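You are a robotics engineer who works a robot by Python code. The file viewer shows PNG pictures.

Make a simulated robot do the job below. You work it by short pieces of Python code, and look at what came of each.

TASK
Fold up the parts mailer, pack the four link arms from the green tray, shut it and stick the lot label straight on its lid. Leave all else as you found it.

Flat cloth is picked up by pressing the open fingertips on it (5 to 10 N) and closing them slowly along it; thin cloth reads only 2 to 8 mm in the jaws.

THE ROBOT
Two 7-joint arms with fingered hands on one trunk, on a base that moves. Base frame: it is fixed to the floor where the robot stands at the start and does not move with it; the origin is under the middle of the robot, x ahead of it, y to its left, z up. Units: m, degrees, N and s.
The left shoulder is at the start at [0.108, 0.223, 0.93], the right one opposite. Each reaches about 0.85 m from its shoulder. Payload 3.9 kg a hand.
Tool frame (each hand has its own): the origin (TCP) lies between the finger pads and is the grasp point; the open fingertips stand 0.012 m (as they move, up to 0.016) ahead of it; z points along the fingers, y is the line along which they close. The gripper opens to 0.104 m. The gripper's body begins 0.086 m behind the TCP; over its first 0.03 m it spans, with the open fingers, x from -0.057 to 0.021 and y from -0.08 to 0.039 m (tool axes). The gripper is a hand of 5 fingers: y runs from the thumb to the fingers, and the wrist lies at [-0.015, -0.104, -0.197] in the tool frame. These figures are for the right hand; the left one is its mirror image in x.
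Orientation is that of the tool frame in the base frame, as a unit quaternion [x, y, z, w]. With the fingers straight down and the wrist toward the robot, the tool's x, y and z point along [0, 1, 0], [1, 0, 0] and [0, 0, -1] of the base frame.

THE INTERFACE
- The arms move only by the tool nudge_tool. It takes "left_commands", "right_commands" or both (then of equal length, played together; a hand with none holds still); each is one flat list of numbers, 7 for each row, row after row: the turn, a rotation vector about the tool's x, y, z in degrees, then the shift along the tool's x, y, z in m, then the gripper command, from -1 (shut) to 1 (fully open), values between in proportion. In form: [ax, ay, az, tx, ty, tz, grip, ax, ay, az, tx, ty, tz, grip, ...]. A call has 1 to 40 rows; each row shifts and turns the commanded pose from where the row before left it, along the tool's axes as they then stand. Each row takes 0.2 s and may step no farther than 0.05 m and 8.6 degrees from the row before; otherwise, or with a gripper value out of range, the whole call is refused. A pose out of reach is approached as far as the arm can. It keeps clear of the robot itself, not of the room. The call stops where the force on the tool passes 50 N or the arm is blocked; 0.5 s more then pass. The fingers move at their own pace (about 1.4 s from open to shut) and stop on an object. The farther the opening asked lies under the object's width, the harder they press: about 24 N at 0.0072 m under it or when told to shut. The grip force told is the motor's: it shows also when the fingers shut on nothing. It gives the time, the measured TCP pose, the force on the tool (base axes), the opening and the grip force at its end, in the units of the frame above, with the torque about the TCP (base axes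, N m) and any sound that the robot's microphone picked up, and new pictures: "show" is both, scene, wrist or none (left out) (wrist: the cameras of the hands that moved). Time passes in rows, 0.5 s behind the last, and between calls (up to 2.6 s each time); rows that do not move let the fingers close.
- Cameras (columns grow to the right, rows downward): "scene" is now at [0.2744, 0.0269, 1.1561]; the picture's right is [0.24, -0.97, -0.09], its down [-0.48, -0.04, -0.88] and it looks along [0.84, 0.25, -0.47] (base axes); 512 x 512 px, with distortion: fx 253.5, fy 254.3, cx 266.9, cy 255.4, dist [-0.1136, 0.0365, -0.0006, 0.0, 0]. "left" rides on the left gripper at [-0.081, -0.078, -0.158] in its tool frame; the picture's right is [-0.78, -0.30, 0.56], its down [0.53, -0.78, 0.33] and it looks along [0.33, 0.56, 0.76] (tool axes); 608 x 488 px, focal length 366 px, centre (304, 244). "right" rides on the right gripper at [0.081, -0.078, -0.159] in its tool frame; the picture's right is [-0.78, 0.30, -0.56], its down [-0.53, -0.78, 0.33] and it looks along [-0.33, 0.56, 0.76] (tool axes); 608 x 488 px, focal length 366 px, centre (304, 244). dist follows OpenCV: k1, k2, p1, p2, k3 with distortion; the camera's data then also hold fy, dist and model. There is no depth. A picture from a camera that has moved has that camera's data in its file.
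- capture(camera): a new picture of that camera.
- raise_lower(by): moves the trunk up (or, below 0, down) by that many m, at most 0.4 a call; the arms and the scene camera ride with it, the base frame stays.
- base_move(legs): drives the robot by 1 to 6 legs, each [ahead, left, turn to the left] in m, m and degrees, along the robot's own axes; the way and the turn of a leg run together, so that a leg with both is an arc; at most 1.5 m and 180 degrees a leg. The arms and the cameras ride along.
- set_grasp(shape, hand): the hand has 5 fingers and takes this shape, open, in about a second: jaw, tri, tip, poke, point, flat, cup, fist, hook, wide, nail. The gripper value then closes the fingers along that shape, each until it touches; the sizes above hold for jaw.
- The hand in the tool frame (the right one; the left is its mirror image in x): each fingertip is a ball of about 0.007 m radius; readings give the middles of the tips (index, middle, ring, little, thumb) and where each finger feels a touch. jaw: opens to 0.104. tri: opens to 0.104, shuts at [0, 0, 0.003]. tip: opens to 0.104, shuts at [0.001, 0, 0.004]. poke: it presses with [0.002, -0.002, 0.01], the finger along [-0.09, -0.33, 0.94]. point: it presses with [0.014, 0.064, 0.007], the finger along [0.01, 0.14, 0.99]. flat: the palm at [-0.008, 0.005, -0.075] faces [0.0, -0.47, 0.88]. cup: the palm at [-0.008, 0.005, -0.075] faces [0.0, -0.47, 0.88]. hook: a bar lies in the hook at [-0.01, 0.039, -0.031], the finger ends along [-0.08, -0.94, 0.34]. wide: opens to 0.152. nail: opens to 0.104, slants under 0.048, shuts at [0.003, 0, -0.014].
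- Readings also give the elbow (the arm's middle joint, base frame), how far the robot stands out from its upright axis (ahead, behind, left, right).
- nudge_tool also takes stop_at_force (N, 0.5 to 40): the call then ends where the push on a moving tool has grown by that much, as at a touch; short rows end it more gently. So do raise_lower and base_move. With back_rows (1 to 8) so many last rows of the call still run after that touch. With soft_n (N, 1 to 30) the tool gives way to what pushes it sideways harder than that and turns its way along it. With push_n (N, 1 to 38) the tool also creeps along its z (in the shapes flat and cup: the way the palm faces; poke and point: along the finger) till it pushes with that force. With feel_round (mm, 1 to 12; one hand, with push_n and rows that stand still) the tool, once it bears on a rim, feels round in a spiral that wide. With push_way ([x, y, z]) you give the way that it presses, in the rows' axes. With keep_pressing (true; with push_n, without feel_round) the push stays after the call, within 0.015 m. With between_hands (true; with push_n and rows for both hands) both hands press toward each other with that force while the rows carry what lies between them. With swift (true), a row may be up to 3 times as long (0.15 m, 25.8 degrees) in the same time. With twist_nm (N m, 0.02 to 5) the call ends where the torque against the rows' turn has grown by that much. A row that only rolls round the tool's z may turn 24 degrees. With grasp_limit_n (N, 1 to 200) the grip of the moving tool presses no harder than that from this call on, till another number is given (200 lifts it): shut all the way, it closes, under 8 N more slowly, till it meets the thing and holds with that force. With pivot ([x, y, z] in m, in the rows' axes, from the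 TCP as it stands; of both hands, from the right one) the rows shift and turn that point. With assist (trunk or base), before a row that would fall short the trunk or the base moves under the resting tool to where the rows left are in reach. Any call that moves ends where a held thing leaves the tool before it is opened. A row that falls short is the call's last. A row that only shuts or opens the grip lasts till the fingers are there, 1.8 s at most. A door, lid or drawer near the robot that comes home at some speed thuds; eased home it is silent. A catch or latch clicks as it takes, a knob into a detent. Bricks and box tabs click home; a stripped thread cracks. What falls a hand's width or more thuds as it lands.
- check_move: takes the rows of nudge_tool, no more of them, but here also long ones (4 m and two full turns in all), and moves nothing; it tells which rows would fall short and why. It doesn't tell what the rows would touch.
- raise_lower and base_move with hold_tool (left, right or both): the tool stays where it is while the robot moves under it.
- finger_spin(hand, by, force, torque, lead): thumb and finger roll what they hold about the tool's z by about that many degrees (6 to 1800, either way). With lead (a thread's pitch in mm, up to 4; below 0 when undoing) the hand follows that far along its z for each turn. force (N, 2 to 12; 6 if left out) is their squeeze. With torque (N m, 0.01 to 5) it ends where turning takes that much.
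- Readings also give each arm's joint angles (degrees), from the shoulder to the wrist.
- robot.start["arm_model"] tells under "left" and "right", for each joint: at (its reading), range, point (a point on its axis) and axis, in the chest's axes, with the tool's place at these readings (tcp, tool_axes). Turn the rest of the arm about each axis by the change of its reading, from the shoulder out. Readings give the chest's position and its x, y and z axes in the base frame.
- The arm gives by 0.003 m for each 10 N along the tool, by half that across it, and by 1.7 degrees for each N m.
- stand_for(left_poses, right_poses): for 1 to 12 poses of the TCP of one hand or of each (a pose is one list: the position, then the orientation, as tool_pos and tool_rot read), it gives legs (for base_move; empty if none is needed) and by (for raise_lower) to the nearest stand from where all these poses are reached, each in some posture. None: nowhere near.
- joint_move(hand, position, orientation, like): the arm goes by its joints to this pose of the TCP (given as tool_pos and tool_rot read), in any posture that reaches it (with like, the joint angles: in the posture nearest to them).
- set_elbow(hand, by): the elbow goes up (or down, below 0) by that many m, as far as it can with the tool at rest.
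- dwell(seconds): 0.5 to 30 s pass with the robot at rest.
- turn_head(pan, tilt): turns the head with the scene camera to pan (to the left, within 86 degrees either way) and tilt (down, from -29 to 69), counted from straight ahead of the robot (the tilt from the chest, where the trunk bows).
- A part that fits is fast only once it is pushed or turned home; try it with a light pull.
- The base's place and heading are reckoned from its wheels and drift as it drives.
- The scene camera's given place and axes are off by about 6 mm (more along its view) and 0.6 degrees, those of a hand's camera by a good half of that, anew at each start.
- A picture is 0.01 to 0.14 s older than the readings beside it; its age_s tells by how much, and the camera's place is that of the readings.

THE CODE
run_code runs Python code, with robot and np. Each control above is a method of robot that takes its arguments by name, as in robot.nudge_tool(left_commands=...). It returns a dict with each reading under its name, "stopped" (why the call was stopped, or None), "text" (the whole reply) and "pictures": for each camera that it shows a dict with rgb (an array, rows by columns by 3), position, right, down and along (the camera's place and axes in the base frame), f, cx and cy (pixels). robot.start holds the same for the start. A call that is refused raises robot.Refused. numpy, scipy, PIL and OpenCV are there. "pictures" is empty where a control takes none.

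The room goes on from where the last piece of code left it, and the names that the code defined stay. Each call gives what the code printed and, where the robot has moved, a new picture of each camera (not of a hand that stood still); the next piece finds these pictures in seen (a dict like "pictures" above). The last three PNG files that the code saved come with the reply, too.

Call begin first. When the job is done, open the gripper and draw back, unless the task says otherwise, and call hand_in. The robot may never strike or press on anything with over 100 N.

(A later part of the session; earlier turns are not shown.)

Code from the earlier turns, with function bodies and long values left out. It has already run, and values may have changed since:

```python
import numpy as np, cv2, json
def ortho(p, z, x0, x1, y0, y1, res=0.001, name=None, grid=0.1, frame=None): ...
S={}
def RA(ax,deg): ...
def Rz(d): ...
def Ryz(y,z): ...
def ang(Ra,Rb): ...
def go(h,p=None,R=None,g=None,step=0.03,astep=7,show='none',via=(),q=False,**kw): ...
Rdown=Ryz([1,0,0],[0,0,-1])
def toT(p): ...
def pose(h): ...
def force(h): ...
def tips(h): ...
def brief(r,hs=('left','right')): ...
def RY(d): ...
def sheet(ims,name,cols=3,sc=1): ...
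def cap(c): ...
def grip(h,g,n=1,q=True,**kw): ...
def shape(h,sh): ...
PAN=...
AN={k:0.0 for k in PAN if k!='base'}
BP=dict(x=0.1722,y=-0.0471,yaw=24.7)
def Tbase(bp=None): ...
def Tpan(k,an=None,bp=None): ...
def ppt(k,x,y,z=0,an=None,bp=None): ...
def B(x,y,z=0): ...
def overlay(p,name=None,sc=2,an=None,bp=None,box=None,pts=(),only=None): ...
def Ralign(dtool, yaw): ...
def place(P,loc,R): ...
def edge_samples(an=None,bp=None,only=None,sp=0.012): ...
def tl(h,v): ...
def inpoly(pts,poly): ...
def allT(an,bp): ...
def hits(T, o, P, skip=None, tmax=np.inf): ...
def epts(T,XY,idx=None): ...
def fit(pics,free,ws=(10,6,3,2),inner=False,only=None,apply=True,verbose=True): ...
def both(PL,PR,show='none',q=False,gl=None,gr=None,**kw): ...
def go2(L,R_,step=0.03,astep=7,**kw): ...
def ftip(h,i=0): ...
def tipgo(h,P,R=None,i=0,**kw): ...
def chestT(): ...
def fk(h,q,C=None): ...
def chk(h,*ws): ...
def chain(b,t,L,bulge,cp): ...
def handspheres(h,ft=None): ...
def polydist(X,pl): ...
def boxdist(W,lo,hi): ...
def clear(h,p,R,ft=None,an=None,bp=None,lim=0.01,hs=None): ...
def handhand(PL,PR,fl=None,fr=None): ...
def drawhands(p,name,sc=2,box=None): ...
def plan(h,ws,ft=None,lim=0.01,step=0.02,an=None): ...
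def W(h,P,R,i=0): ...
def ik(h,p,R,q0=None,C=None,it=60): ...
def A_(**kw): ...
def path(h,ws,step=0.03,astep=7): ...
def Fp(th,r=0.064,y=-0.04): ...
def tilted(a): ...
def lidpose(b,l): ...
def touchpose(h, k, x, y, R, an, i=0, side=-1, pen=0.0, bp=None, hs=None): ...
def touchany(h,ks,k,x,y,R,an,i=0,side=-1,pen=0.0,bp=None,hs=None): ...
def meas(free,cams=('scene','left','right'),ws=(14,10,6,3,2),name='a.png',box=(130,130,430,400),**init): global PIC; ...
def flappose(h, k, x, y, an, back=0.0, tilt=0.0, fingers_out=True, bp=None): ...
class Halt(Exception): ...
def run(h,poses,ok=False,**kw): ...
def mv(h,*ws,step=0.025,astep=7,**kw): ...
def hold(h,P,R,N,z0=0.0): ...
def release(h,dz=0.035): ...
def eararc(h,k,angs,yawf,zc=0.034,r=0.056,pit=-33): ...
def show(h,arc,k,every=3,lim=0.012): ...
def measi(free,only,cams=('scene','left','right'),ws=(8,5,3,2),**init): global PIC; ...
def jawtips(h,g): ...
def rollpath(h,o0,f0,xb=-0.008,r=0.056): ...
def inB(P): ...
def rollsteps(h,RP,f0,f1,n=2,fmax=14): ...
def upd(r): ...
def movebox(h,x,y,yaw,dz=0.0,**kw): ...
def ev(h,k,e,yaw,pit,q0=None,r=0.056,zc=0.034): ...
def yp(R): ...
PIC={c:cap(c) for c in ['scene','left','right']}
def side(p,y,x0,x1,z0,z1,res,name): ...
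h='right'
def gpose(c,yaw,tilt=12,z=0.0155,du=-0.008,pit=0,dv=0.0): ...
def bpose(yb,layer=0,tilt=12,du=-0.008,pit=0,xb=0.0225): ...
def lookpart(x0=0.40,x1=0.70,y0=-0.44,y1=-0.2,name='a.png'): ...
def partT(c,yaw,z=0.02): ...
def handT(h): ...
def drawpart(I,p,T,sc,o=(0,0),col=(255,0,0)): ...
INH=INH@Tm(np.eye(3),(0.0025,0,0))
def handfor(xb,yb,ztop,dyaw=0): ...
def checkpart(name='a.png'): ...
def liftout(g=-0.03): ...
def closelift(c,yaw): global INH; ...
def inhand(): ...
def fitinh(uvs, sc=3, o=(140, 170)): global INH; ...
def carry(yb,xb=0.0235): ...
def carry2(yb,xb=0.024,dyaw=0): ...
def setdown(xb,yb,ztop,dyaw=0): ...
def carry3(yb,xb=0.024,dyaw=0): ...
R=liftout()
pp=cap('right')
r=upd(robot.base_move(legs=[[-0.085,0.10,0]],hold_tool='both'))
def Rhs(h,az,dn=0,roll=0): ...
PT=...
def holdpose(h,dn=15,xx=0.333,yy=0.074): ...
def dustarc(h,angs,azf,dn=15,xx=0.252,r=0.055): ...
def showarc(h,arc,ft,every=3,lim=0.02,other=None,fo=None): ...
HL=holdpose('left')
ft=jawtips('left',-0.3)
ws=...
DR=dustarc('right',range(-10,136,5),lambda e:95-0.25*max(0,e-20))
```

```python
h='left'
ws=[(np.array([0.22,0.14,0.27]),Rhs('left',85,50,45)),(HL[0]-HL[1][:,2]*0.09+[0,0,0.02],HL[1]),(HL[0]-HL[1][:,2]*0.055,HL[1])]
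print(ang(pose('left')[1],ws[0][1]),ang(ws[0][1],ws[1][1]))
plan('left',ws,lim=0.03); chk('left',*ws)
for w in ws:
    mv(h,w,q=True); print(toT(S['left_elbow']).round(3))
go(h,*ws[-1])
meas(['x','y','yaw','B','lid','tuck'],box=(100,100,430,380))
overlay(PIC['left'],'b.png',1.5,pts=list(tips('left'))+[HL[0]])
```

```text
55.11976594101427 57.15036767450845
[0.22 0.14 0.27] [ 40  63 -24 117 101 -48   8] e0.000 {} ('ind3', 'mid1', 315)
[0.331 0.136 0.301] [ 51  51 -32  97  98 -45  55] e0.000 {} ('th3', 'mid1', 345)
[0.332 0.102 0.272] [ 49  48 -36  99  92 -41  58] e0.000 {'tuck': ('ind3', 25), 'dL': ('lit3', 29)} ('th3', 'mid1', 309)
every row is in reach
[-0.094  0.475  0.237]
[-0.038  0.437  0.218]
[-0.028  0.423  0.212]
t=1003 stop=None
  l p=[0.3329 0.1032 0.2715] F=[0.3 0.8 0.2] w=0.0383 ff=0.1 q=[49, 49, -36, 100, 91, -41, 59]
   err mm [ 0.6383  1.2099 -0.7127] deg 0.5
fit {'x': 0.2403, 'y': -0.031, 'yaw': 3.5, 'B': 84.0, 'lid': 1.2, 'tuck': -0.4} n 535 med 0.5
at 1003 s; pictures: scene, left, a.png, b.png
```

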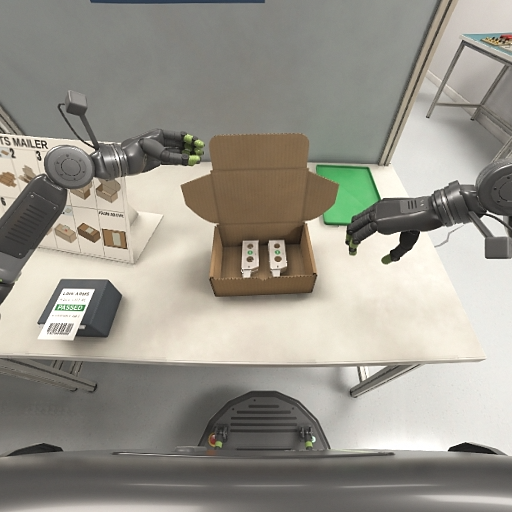

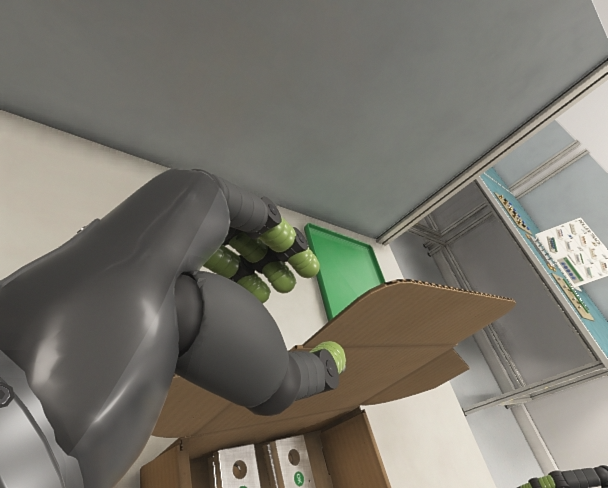

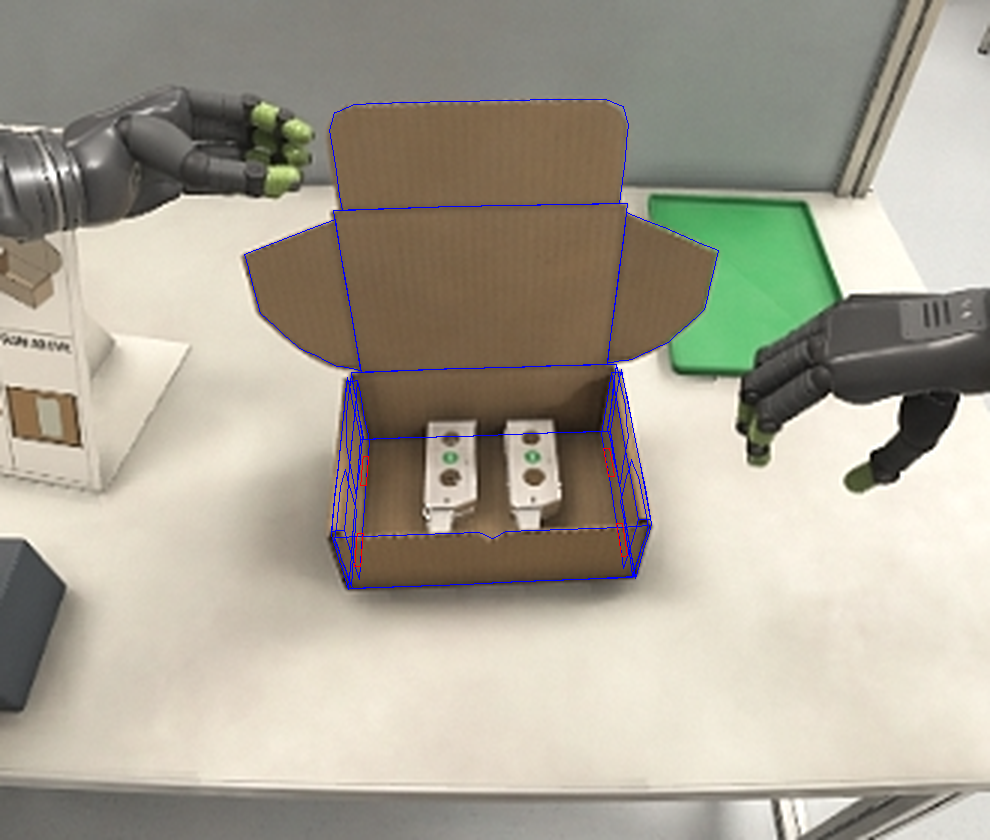

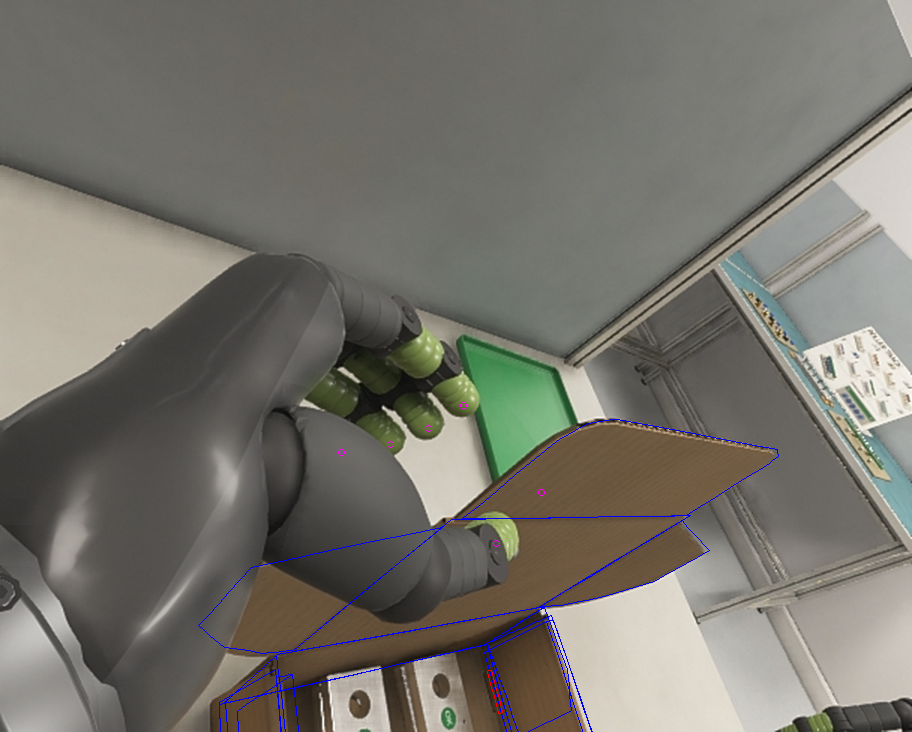

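```python
HL=holdpose('left')
go('left',*HL,step=0.006,stop_at_force=3,q=True)
grip('left',-0.7,3); grip('left',-0.88,3); r=grip('left',-1,5,q=False,grasp_limit_n=5)
h='right'
shape(h,'point'); grip(h,1,2)
meas(['x','y','yaw','B','lid','tuck','dR'],name=None)
DR=dustarc('right',range(5,136,5),lambda e:92-0.23*max(0,e-20))
w=DR[0][1]; w0=(w[0]+[0.016,0,0],w[1])
ws=[(np.array([0.22,-0.30,0.19]),Rhs('right',85,50,45)),(w0[0]+[0,-0.07,0.01],w0[1]),w0]
plan(h,ws,lim=0.02); chk(h,*ws,*[x[1] for x in DR])
```

```text
t=1010 stop=None
  l p=[0.3385 0.0494 0.2588] F=[0.7 1.1 0.7] w=0.0028 ff=5.5 q=[50, 42, -40, 100, 80, -39, 68]
  | left_mean force: [0.07, 1.02, 0.49]
  | left_touch: [[-0.0061, 0.0016, 0.0033], [0.0108, 0.0007, 0.0032], [0.0277, 0.0003, 0.0014], [0.043, -0.0004, -0.0109], [-0.0005, -0.0014, 0.0021]]
  | right_mean force: [0.1, 0.2, -0.04]
fit {'x': 0.2396, 'y': -0.0301, 'yaw': 3.4, 'B': 84.5, 'lid': -0.0, 'tuck': -0.7, 'dR': 10.2} n 479 med 0.45
[ 0.22 -0.3   0.19] [ 16  56   1 104 112 -64 -22] e0.000 {} ('th3', 'ind3', 303)
[ 0.301 -0.264  0.173] [ 26  47 -14  88 115 -54  17] e0.000 {} ('ind3', 'ind3', 295)
[ 0.301 -0.194  0.163] [ 27  43 -21  94 106 -46  24] e0.000 {'dR': ('th3', 4)} ('mid3', 'ind3', 231)
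every row is in reach
at 1013 s; pictures: scene, right, left
```

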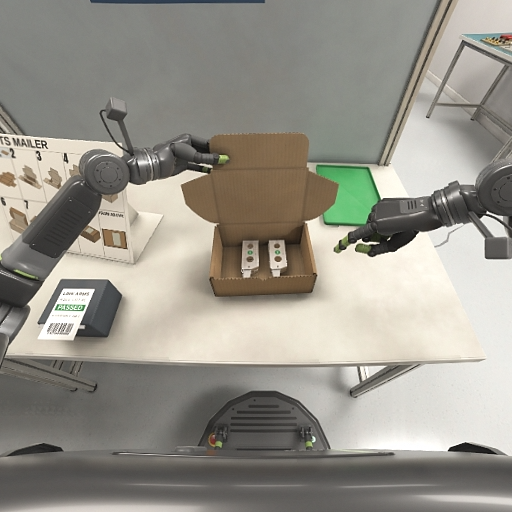

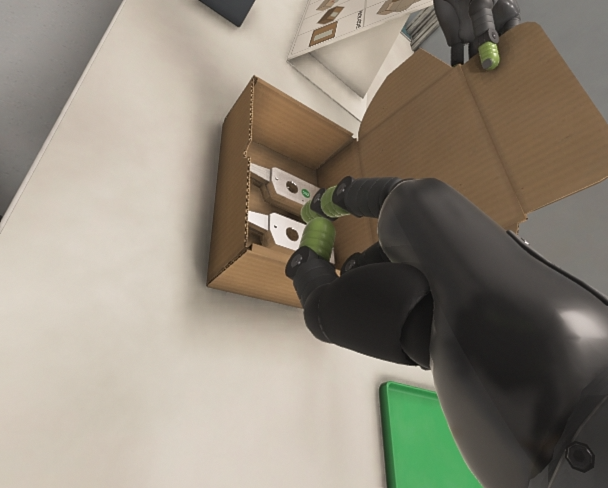

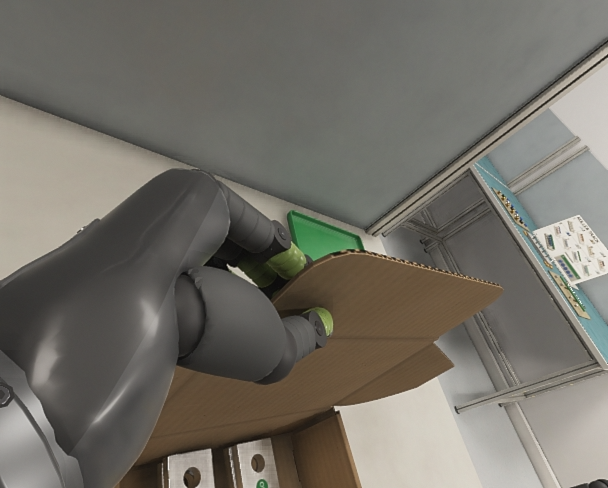

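```python
w0=(w[0]+[0.005,0,0],w[1])
ws=[(np.array([0.22,-0.30,0.19]),Rhs('right',85,50,45)),(w0[0]+[0,-0.07,0.01],w0[1]),(w0[0]+[0,-0.035,0.0],w0[1])]
mv(h,*ws,q=True); print(toT(S['right_elbow']).round(3))
go(h,*w0,step=0.005,stop_at_force=3)
def sweep(h,arc,n=4,fmax=7):
    o='left' if h=='right' else 'right'
    for i in range(0,len(arc),n):
        ch=arc[i:i+n]
        run(h,[x[1] for x in ch],q=True)
        print(ch[-1][0],force(h).round(1),S.get(h+'_touch') if h+'_touch' in S['text'] else None,force(o).round(1),'elb',toT(S[h+'_elbow']).round(2))
        if np.linalg.norm(force(h))>fmax: raise Halt('force')
sweep(h,[x for x in DR if x[0]<=90])
measi(['x','y','yaw','dR','lid','B'],None,dR=90)
```

```text
[-0.087 -0.487  0.138]
t=1019 stop=None
  r p=[ 0.2906 -0.1947  0.162 ] F=[-0.3 -0.   0.3] w=0.0000 ff=0.2 q=[24, 44, -19, 97, 106, -46, 25]
  | left_touch: [[-0.006, 0.0006, 0.0035], [0.0107, 0.001, 0.0036], [0.0275, 0.0003, 0.0004], -, [-0.001, -0.0021, 0.0023]]
   err mm [ 0.5798 -0.6343 -0.7565] deg 0.3
20 [ 0.3  0.3 -0.1] [[0.0137, 0.0567, 0.0027], None, None, None, None] [-0.2  0.   0.2] elb [-0.09 -0.49  0.14]
40 [ 0.7 -1.3 -0.4] [[0.0152, 0.0574, 0.0023], None, None, None, None] [-0.3  1.2  0. ] elb [-0.12 -0.51  0.14]
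60 [ 1.4  0.1 -0.4] [[0.0166, 0.059, 0.0043], None, None, None, None] [-0.6 -0.2 -0.2] elb [-0.13 -0.52  0.15]
80 [ 1.1 -2.6 -0.5] [[0.0153, 0.0583, 0.0049], None, None, None, None] [-0.9  0.2 -0.6] elb [-0.14 -0.49  0.12]
90 [ 0.5 -2.2  1. ] [[0.0148, 0.0603, 0.0059], None, None, None, None] [-0.5  2.  -0.2] elb [-0.15 -0.47  0.1 ]
fit {'x': 0.2371, 'y': -0.028, 'yaw': 3.0, 'dR': 84.9, 'lid': 0.5, 'B': 84.1} n 1221 med 1.02
at 1025 s; pictures: scene, right, b.png, a.png
```

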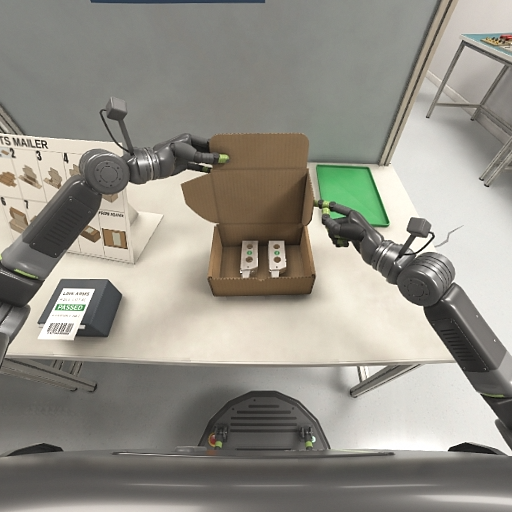

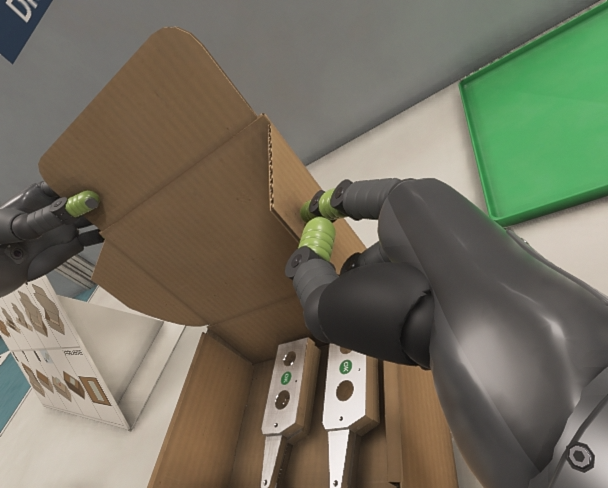

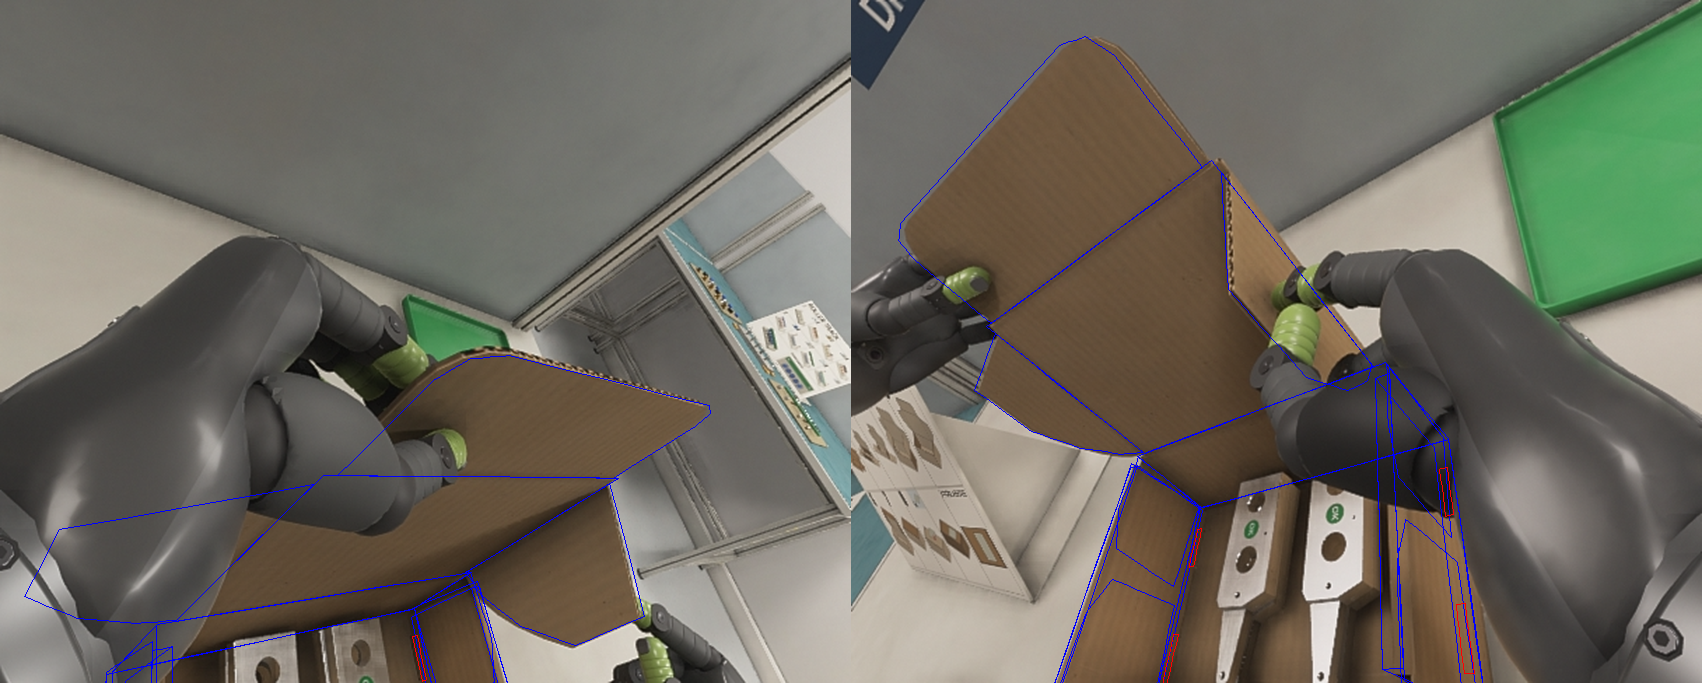

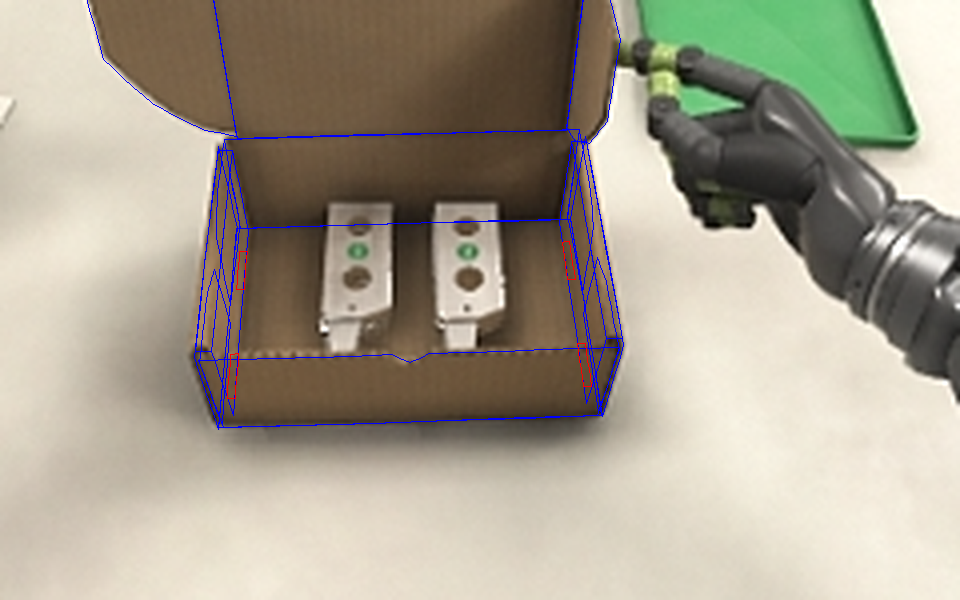

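```python
sweep(h,[x for x in DR if 90<x[0]<=130])
AN['dR']=127
meas(['x','y','yaw','dR','lid','B'],name=None,x=0.2396,y=-0.030,yaw=3.4)
run(h,[x[1] for x in DR if 70<=x[0]<130][::-1],q=True)
meas(['x','y','yaw','dR','lid','B'],box=(130,100,400,340),dR=90)
sheet([overlay(PIC['left'],None,1.4),overlay(PIC['right'],None,1.4)],'b.png',2)
```

```text
110 [-0.  -1.4  0.5] [[0.0159, 0.0641, 0.005], None, None, None, None] [-0.4 -0.  -0.5] elb [-0.16 -0.42  0.07]
130 [-0.3 -2.5  0.2] [[0.0185, 0.0649, 0.0055], None, None, None, None] [-0.2  1.6 -1. ] elb [-0.15 -0.38  0.05]
fit {'x': 0.237, 'y': -0.0283, 'yaw': 2.6, 'dR': 130.4, 'lid': -3.5, 'B': 86.6} n 365 med 0.51
fit {'x': 0.2375, 'y': -0.028, 'yaw': 2.3, 'dR': 86.8, 'lid': 0.4, 'B': 83.9} n 441 med 0.55
at 1030 s; pictures: scene, right, a.png, b.png
```

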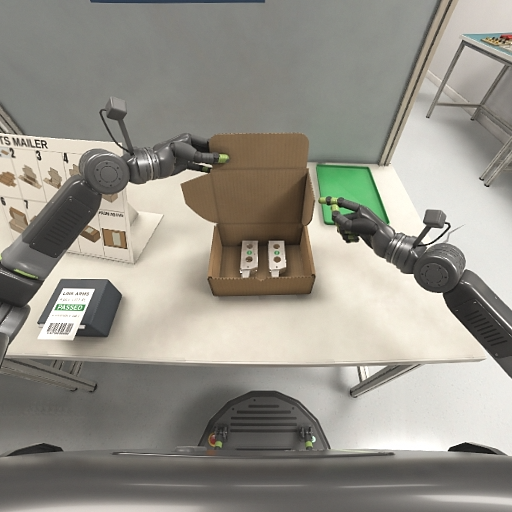

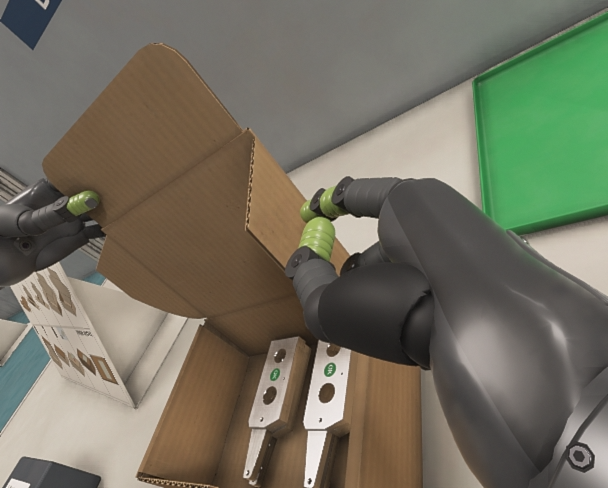

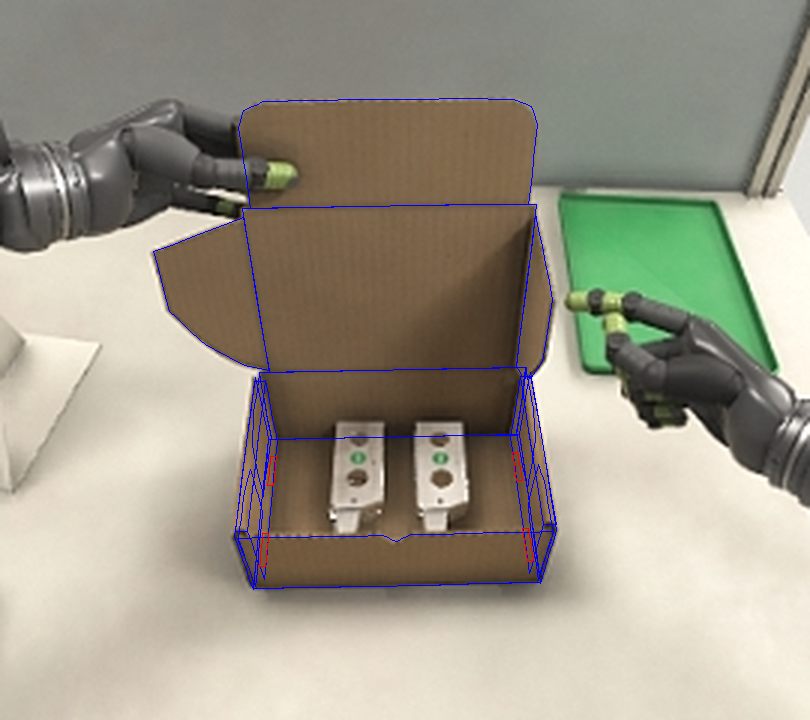

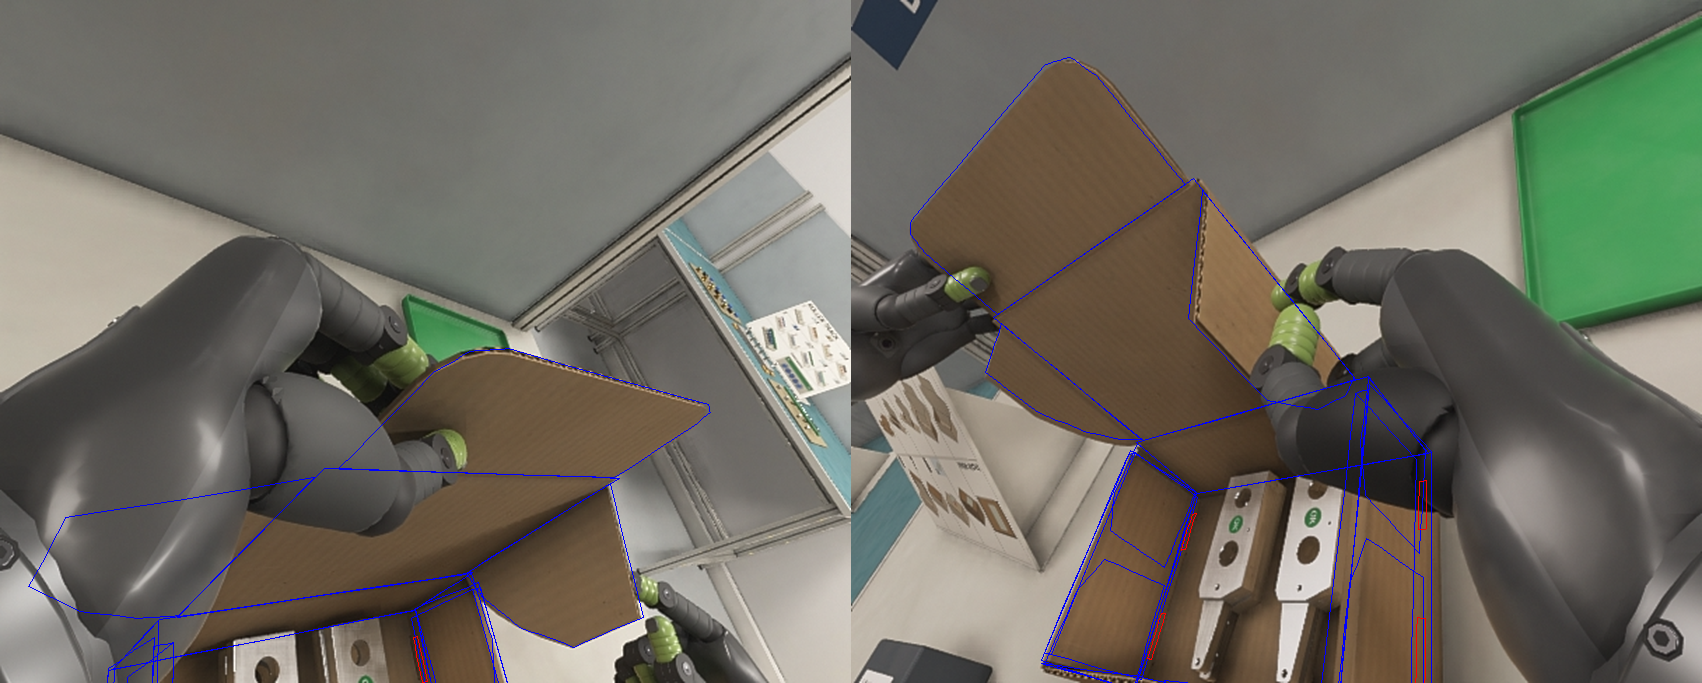

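```python
DR=dustarc('right',list(range(70,136,5))+[139],lambda e:92-0.23*max(0,e-20))
sweep(h,DR[1:],n=7)
AN['dR']=139
meas(['x','y','yaw','dR','lid','B'],name=None)
run(h,[x[1] for x in DR][::-1][1:],q=True)
meas(['x','y','yaw','dR','lid','B'],box=(130,100,400,340),dR=93)
```

```text
105 [ 0.2 -1.2  0.3] [[0.0148, 0.0633, 0.0066], None, None, None, None] [-0.2  0.2  0.3] elb [-0.15 -0.44  0.07]
139 [-2.5 -1.8  0.9] [[0.0187, 0.0686, 0.0059], None, None, None, None] [1.8 1.8 0.9] elb [-0.15 -0.35  0.04]
fit {'x': 0.2375, 'y': -0.0273, 'yaw': 2.5, 'dR': 136.3, 'lid': 0.4, 'B': 83.9} n 353 med 0.47
fit {'x': 0.2373, 'y': -0.0301, 'yaw': 3.4, 'dR': 96.7, 'lid': -2.1, 'B': 85.3} n 475 med 0.8
at 1037 s; pictures: scene, right, a.png
```

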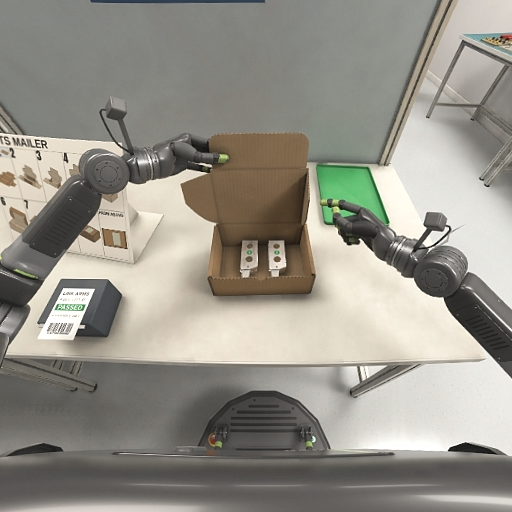

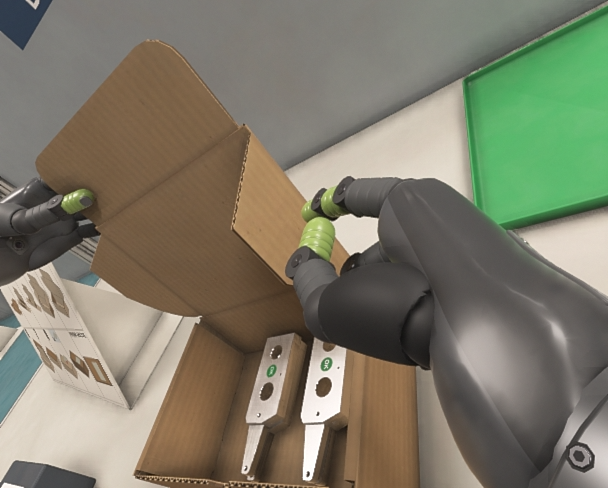

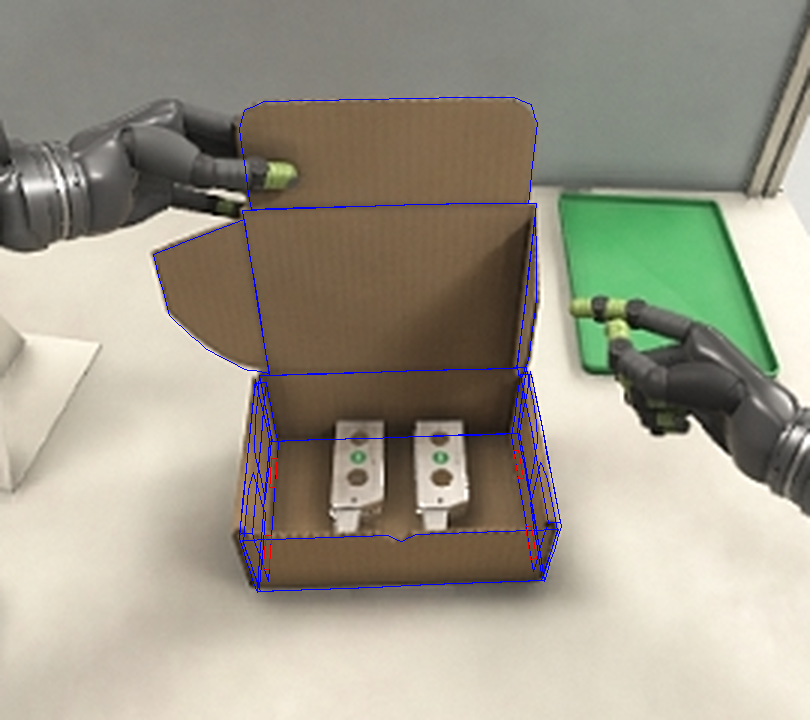

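```python
grip('left',-0.3,4,grasp_limit_n=200)
p,R=pose('left')
mv('left',(p-R[:,2]*0.06,R),(p-R[:,2]*0.10+[-0.02,0,0.01],R),step=0.015,q=True)
p,R=pose('right')
mv('right',(p+[0,-0.06,0.03],R),q=True)
shape('right','jaw'); grip('right',-0.3,4)
shape('left','point'); grip('left',1,2)
meas(['x','y','yaw','dR','dL','lid','B','tuck'],box=(130,100,400,340),y=-0.028,yaw=2.5,B=84.3,lid=0.5)
HR=holdpose('right')
ws=[(HR[0]-HR[1][:,2]*0.10+[-0.02,0,0.0],HR[1]),(HR[0]-HR[1][:,2]*0.06,HR[1]),HR]
plan('right',ws,lim=0.02); chk('right',*ws)
DL=dustarc('left',list(range(-5,136,5))+[137],lambda e:90-0.2*max(0,e-20),dn=30)
showarc('left',DL,PT['left'],other=HR,fo=jawtips('right',-0.9),lim=0.03)
```

```text
fit {'x': 0.2381, 'y': -0.028, 'yaw': 2.7, 'dR': 94.2, 'dL': 4.1, 'lid': 2.7, 'B': 82.1, 'tuck': 1.4} n 513 med 0.58
[ 0.333 -0.193  0.283] [ 48  47 -28  94 100 -51  49] e0.000 {} ('ind3', 'ind3', 320)
[ 0.351 -0.155  0.273] [ 51  42 -32  91  95 -49  51] e0.000 {} ('ind3', 'ind3', 282)
[ 0.346 -0.097  0.257] [ 51  37 -37  94  86 -44  59] e0.000 {'tuck': ('mid3', 17), 'lid': ('ring3', 19)} ('ind3', 'ind3', 226)
every row is in reach
-5 [0.357 0.137 0.156] [ 44  46 -38  88  91 -42  36] 0.0 elb [-0.04  0.41  0.19] {'dL': ('th1', 0), 'card1': ('wrist', 24)} ('th2', 'ind3', 233)
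10 [0.308 0.151 0.16 ] [ 37  54 -35  99  92 -39  40] 0.0 elb [-0.08  0.44  0.2 ] {'dL': ('th2', 0), 'card1': ('palm', 23)} ('ind3', 'mid3', 239)
25 [0.249 0.137 0.166] [ 30  63 -34 114  84 -32  54] 0.0 elb [-0.12  0.47  0.22] {'dL': ('ind3', 0)} ('ind3', 'mid3', 229)
40 [0.236 0.128 0.167] [ 27  64 -34 120  71 -31  68] 0.0 elb [-0.13  0.47  0.22] {'dL': ('ind3', 0)} ('ind3', 'th3', 224)
55 [0.225 0.115 0.168] [ 24  63 -31 125  57 -34  81] 0.0 elb [-0.13  0.47  0.21] {'dL': ('ind3', 0)} ('ind3', 'th3', 217)
70 [0.217 0.1   0.169] [ 21  59 -29 129  46 -39  90] 0.0 elb [-0.13  0.46  0.19] {'dL': ('ind3', 0)} ('ind3', 'th3', 208)
85 [0.213 0.083 0.169] [ 20  54 -28 133  37 -46  95] 0.0 elb [-0.13  0.44  0.17] {'dL': ('ind3', 0)} ('ind3', 'th3', 196)
100 [0.213 0.065 0.169] [ 20  48 -29 135  29 -53  99] 0.0 elb [-0.12  0.42  0.14] {'dL': ('ind3', 0)} ('ind3', 'th3', 184)
115 [0.216 0.047 0.169] [ 22  42 -32 135  22 -60 102] 0.0 elb [-0.11  0.39  0.12] {'dL': ('ind3', 0)} ('ind3', 'th3', 171)
130 [0.224 0.031 0.169] [ 23  36 -34 135  16 -65 104] 0.0 elb [-0.09  0.37  0.1 ] {'dL': ('ind3', 0)} ('ind3', 'th3', 158)
137 [0.228 0.024 0.168] [ 24  34 -35 134  13 -67 104] 0.0 elb [-0.09  0.36  0.1 ] {'dL': ('ind3', 0)} ('ind3', 'th3', 152)
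at 1049 s; pictures: scene, right, left, a.png
```

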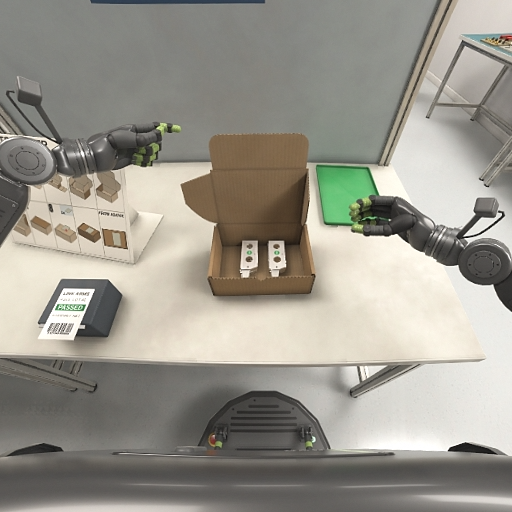

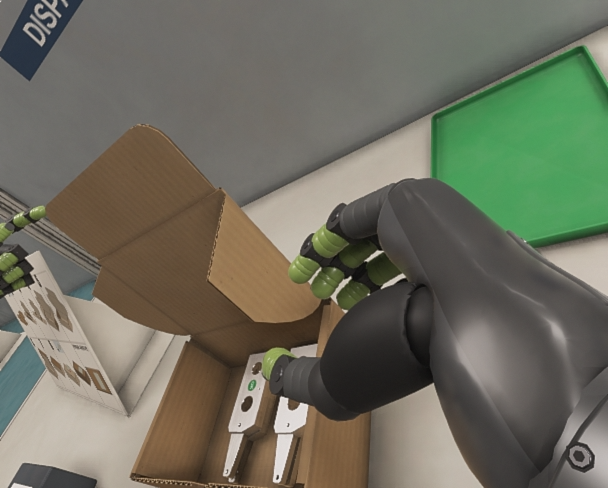

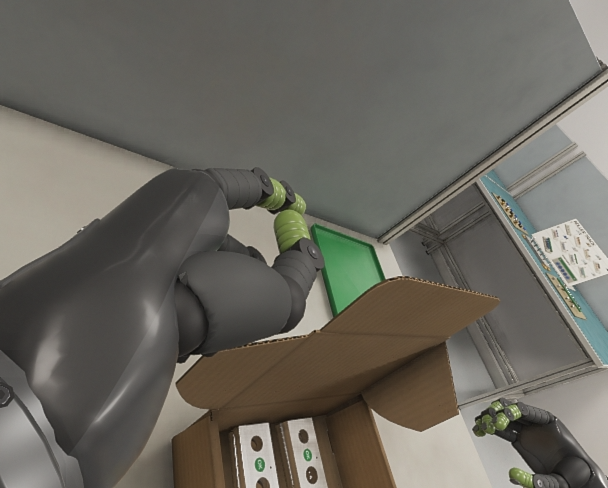

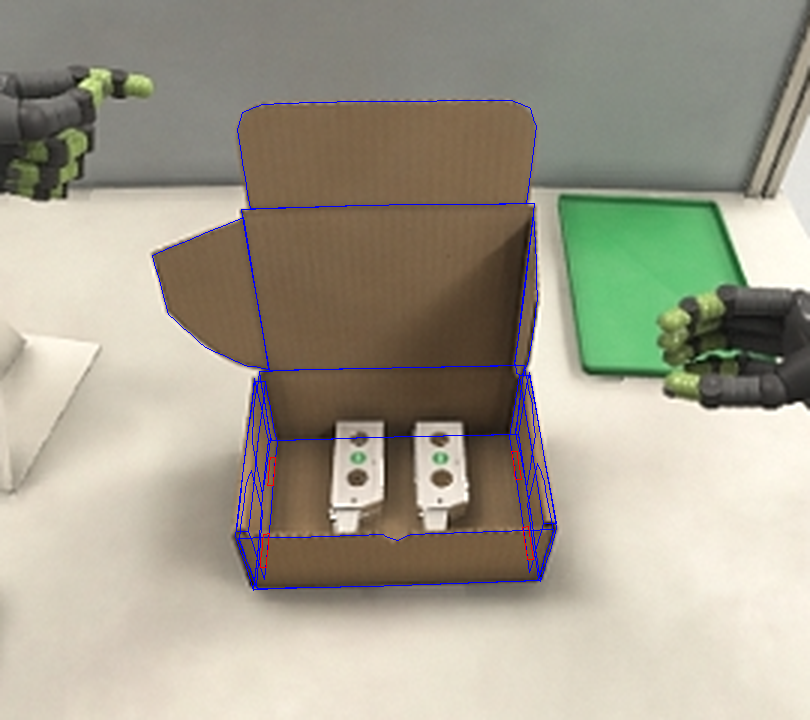

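```python
AN['B']=84.0;AN['lid']=0.8
HR=holdpose('right')
mv('right',*ws[:2],q=True)
go('right',*HR,step=0.006,stop_at_force=3,q=True)
grip('right',-0.7,3); grip('right',-0.88,3); r=grip('right',-1,5,q=False,grasp_limit_n=5)
meas(['x','y','yaw','dR','dL','lid','tuck'],name=None)
def dustarc(h,angs,azf,dnf,xx=0.252,r=0.055):
    k='dL' if h=='left' else 'dR'; s_=1 if h=='left' else -1; hs=handspheres(h,PT[h]); out=[]
    C,rr,Nm=hs; sel=np.array([n.startswith('ind') for n in Nm])
    for e in angs:
        an=A_(**{k:e}); R=Rhs(h,azf(e),dnf(e))
        Ts=allT(an,BP); n=-Ts[k][:3,2]; base=place(ppt(k,xx,s_*(0.105+r),0,an),PT[h][0],R); Ti=np.linalg.inv(Ts[k])
        for d in np.arange(0.05,-0.01,-0.001):
            if (polydist((base+n*d+C[sel]@R.T)@Ti[:3,:3].T+Ti[:3,3],PAN[k][3])-rr[sel]).min()<=0: break
        P=base+n*d; th=(polydist((P+C[~sel]@R.T)@Ti[:3,:3].T+Ti[:3,3],PAN[k][3])-rr[~sel])
        out.append((e,(P,R),an,(str(Nm[~sel][th.argmin()]),int(th.min()*1000))))
    return out
DL=dustarc('left',list(range(-5,136,5))+[137],lambda e:88-0.12*max(0,e-20),lambda e:20+min(e,80)/8,xx=0.257,r=0.057)
print([(x[0],x[3]) for x in DL][::3])
showarc('left',[x[:3] for x in DL],PT['left'],lim=0.03)
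```

```text
t=1059 stop=None
  r p=[ 0.3446 -0.0963  0.2568] F=[-0.2  0.1  0.8] w=0.0042 ff=5.2 q=[50, 38, -37, 96, 86, -43, 60]
  | left_mean force: [-0.13, -0.05, -0.1]
  | right_mean force: [0.01, -0.22, 0.0]
  | right_touch: [[0.0054, 0.0007, 0.0036], -, [-0.0274, 0.0007, 0.0001], [-0.0424, -0.0003, -0.0119], [0.0004, -0.002, 0.0014]]
fit {'x': 0.2392, 'y': -0.0269, 'yaw': 2.1, 'dR': 94.1, 'dL': 6.0, 'lid': 0.7, 'tuck': 2.6} n 440 med 0.5
[(-5, ('th3', 20)), (10, ('th3', 17)), (25, ('th3', 16)), (40, ('th3', 16)), (55, ('th3', 17)), (70, ('th3', 19)), (85, ('th3', 22)), (100, ('th3', 26)), (115, ('th3', 30)), (130, ('th3', 32))]
-5 [0.279 0.138 0.167] [ 27  56 -30 106  98 -30  39] 0.0 elb [-0.11  0.45  0.19] {'dL': ('ind2', 0)} ('ind3', 'mid3', 228)
10 [0.264 0.14  0.169] [ 26  59 -30 110  96 -29  43] 0.0 elb [-0.12  0.46  0.2 ] {'dL': ('ind3', 0)} ('ind3', 'mid3', 229)
25 [0.249 0.137 0.17 ] [ 25  63 -31 114  90 -27  50] 0.0 elb [-0.13  0.47  0.21] {'dL': ('ind3', 0)} ('ind3', 'mid3', 228)
40 [0.236 0.129 0.172] [ 24  64 -32 119  76 -26  64] 0.0 elb [-0.13  0.48  0.22] {'dL': ('ind3', 0)} ('ind3', 'th3', 224)
55 [0.224 0.117 0.173] [ 22  64 -30 124  63 -30  76] 0.0 elb [-0.14  0.47  0.21] {'dL': ('ind3', 0)} ('ind3', 'th3', 217)
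70 [0.216 0.103 0.174] [ 21  61 -28 128  53 -36  84] 0.0 elb [-0.13  0.47  0.2 ] {'dL': ('ind3', 0)} ('ind3', 'th3', 207)
85 [0.211 0.088 0.175] [ 21  56 -28 131  45 -43  90] 0.0 elb [-0.13  0.45  0.18] {'dL': ('ind3', 0)} ('ind3', 'th3', 195)
100 [0.21  0.071 0.175] [ 22  52 -29 133  39 -48  93] 0.0 elb [-0.12  0.44  0.16] {'dL': ('ind3', 0)} ('ind3', 'th3', 182)
115 [0.213 0.054 0.175] [ 23  47 -30 134  33 -53  96] 0.0 elb [-0.11  0.42  0.14] {'dL': ('ind3', 0)} ('ind3', 'th3', 168)
130 [0.221 0.038 0.174] [ 24  42 -32 133  28 -58  98] 0.0 elb [-0.09  0.4   0.13] {'dL': ('ind3', -1)} ('ind3', 'th3', 154)
137 [0.224 0.032 0.174] [ 25  40 -33 133  26 -59  98] 0.0 elb [-0.09  0.39  0.12] {'dL': ('ind3', 0)} ('ind3', 'th3', 149)
at 1059 s; pictures: scene, right
```

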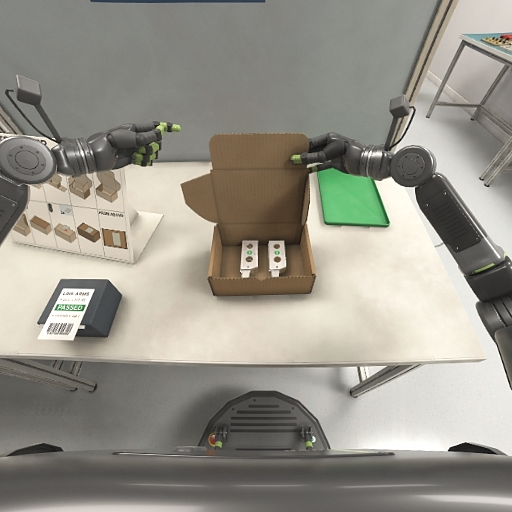

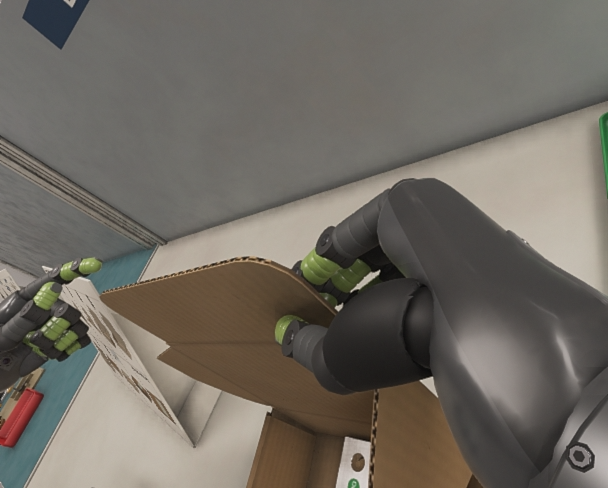

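```python
h='left'
w=DL[0][1]
ws=[(w[0]-w[1][:,2]*0.04+[0,0,0.05],w[1]),(w[0]-w[1][:,2]*0.035,w[1])]
plan(h,ws+[w],lim=0.03); chk(h,*ws,w)
mv(h,*ws,step=0.015,q=True); print(toT(S['left_elbow']).round(3))
go(h,*w,step=0.005,stop_at_force=3)
sweep(h,[x[:3] for x in DL if x[0]<=90][1:])
meas(['x','y','yaw','dL','lid','tuck'],box=(130,100,400,340),dL=88)
```

```text
[0.276 0.176 0.23 ] [ 30  62 -24 107 105 -36  41] e0.000 {} ('ind3', 'ind3', 253)
[0.277 0.171 0.179] [ 24  59 -24 104 106 -33  33] e0.000 {'dL': ('ind3', 18), 'card1': ('palm', 15)} ('ind3', 'ind3', 257)
[0.279 0.138 0.167] [ 27  56 -30 106  98 -30  39] e0.000 {'dL': ('th3', 7), 'card1': ('palm', 28)} ('ind3', 'mid3', 228)
every row is in reach
[-0.122  0.461  0.189]
t=1064 stop=None
  l p=[0.2781 0.1379 0.1686] F=[-0.1 -0.2 -0.8] w=0.0958 ff=0.0 q=[26, 56, -29, 106, 97, -30, 40]
  | right_touch: [[0.0061, 0.0001, 0.003], -, [-0.0285, -0.0008, 0.0013], [-0.0428, -0.001, -0.0125], [0.0, -0.003, 0.003]]
   err mm [-0.8329 -0.3748  1.4669] deg 0.2
15 [ 0.2  0.5 -0.3] [[-0.0145, 0.0531, -0.0158], None, None, None, None] [ 0.3 -0.6 -0.2] elb [-0.12  0.46  0.2 ]
35 [0.8 1.3 0.6] [[-0.0149, 0.0524, -0.0194], None, None, None, None] [0.5 0.2 0.2] elb [-0.13  0.47  0.22]
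55 [ 1.4  2.2 -0.1] [[-0.0153, 0.0505, -0.0284], None, None, None, None] [ 0.1 -0.4 -0.5] elb [-0.14  0.48  0.21]
75 [-0.3  1.9 -1.7] [[-0.0142, 0.0481, -0.0343], None, None, None, None] [-0.3  0.5 -0.3] elb [-0.13  0.46  0.19]
90 [0.8 2.3 0.8] [[-0.013, 0.0442, -0.0392], None, None, None, None] [-0.4 -2.1 -0.6] elb [-0.13  0.44  0.17]
fit {'x': 0.213, 'y': -0.0597, 'yaw': 17.9, 'dL': 17.7, 'lid': -1.6, 'tuck': -4.6} n 444 med 0.49
at 1071 s; pictures: scene, left, a.png
```

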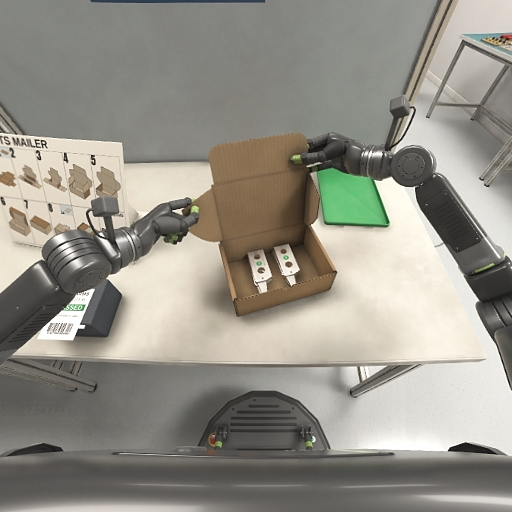

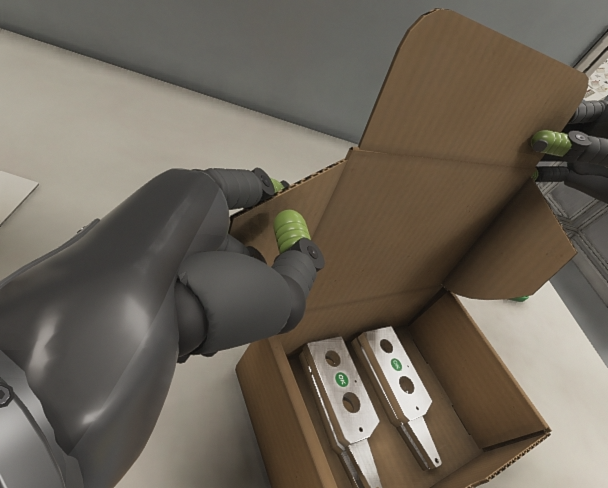

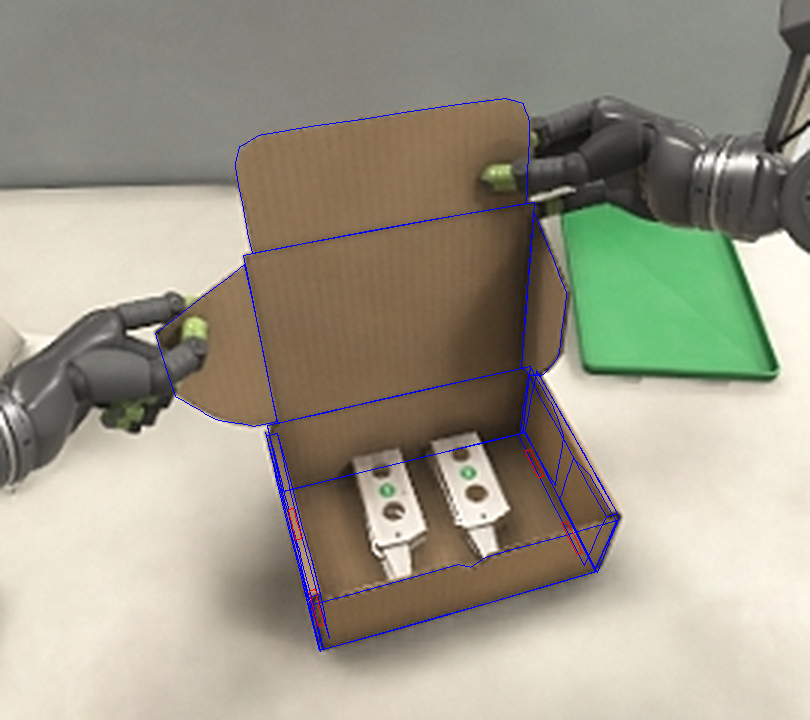

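```python
p,R=pose('left')
mv('left',(p+[-0.005,0.03,0.012],R),(p+[-0.01,0.085,0.04],R),step=0.008,q=True,ok=True)
print(force('left'),'left_touch' in S['text'],toT(S['left_elbow']))
grip('right',-0.2,4,grasp_limit_n=200)
meas(['x','y','yaw','dL','dR','lid','tuck','B'],box=(130,100,400,340),dL=8)
print(clear('right',*pose('right'),lim=0.03))
```

```text
[-0.1524  0.2383 -0.2   ] False [-0.1782  0.5101  0.2966]
fit {'x': 0.2124, 'y': -0.0591, 'yaw': 18.2, 'dL': 7.6, 'dR': 91.2, 'lid': -0.2, 'tuck': 2.4, 'B': 83.4} n 472 med 0.54
{'lid': ('lit3', 21), 'tuck': ('th3', 13), 'dR': ('lit3', 22)}
at 1076 s; pictures: scene, right, left, a.png
```

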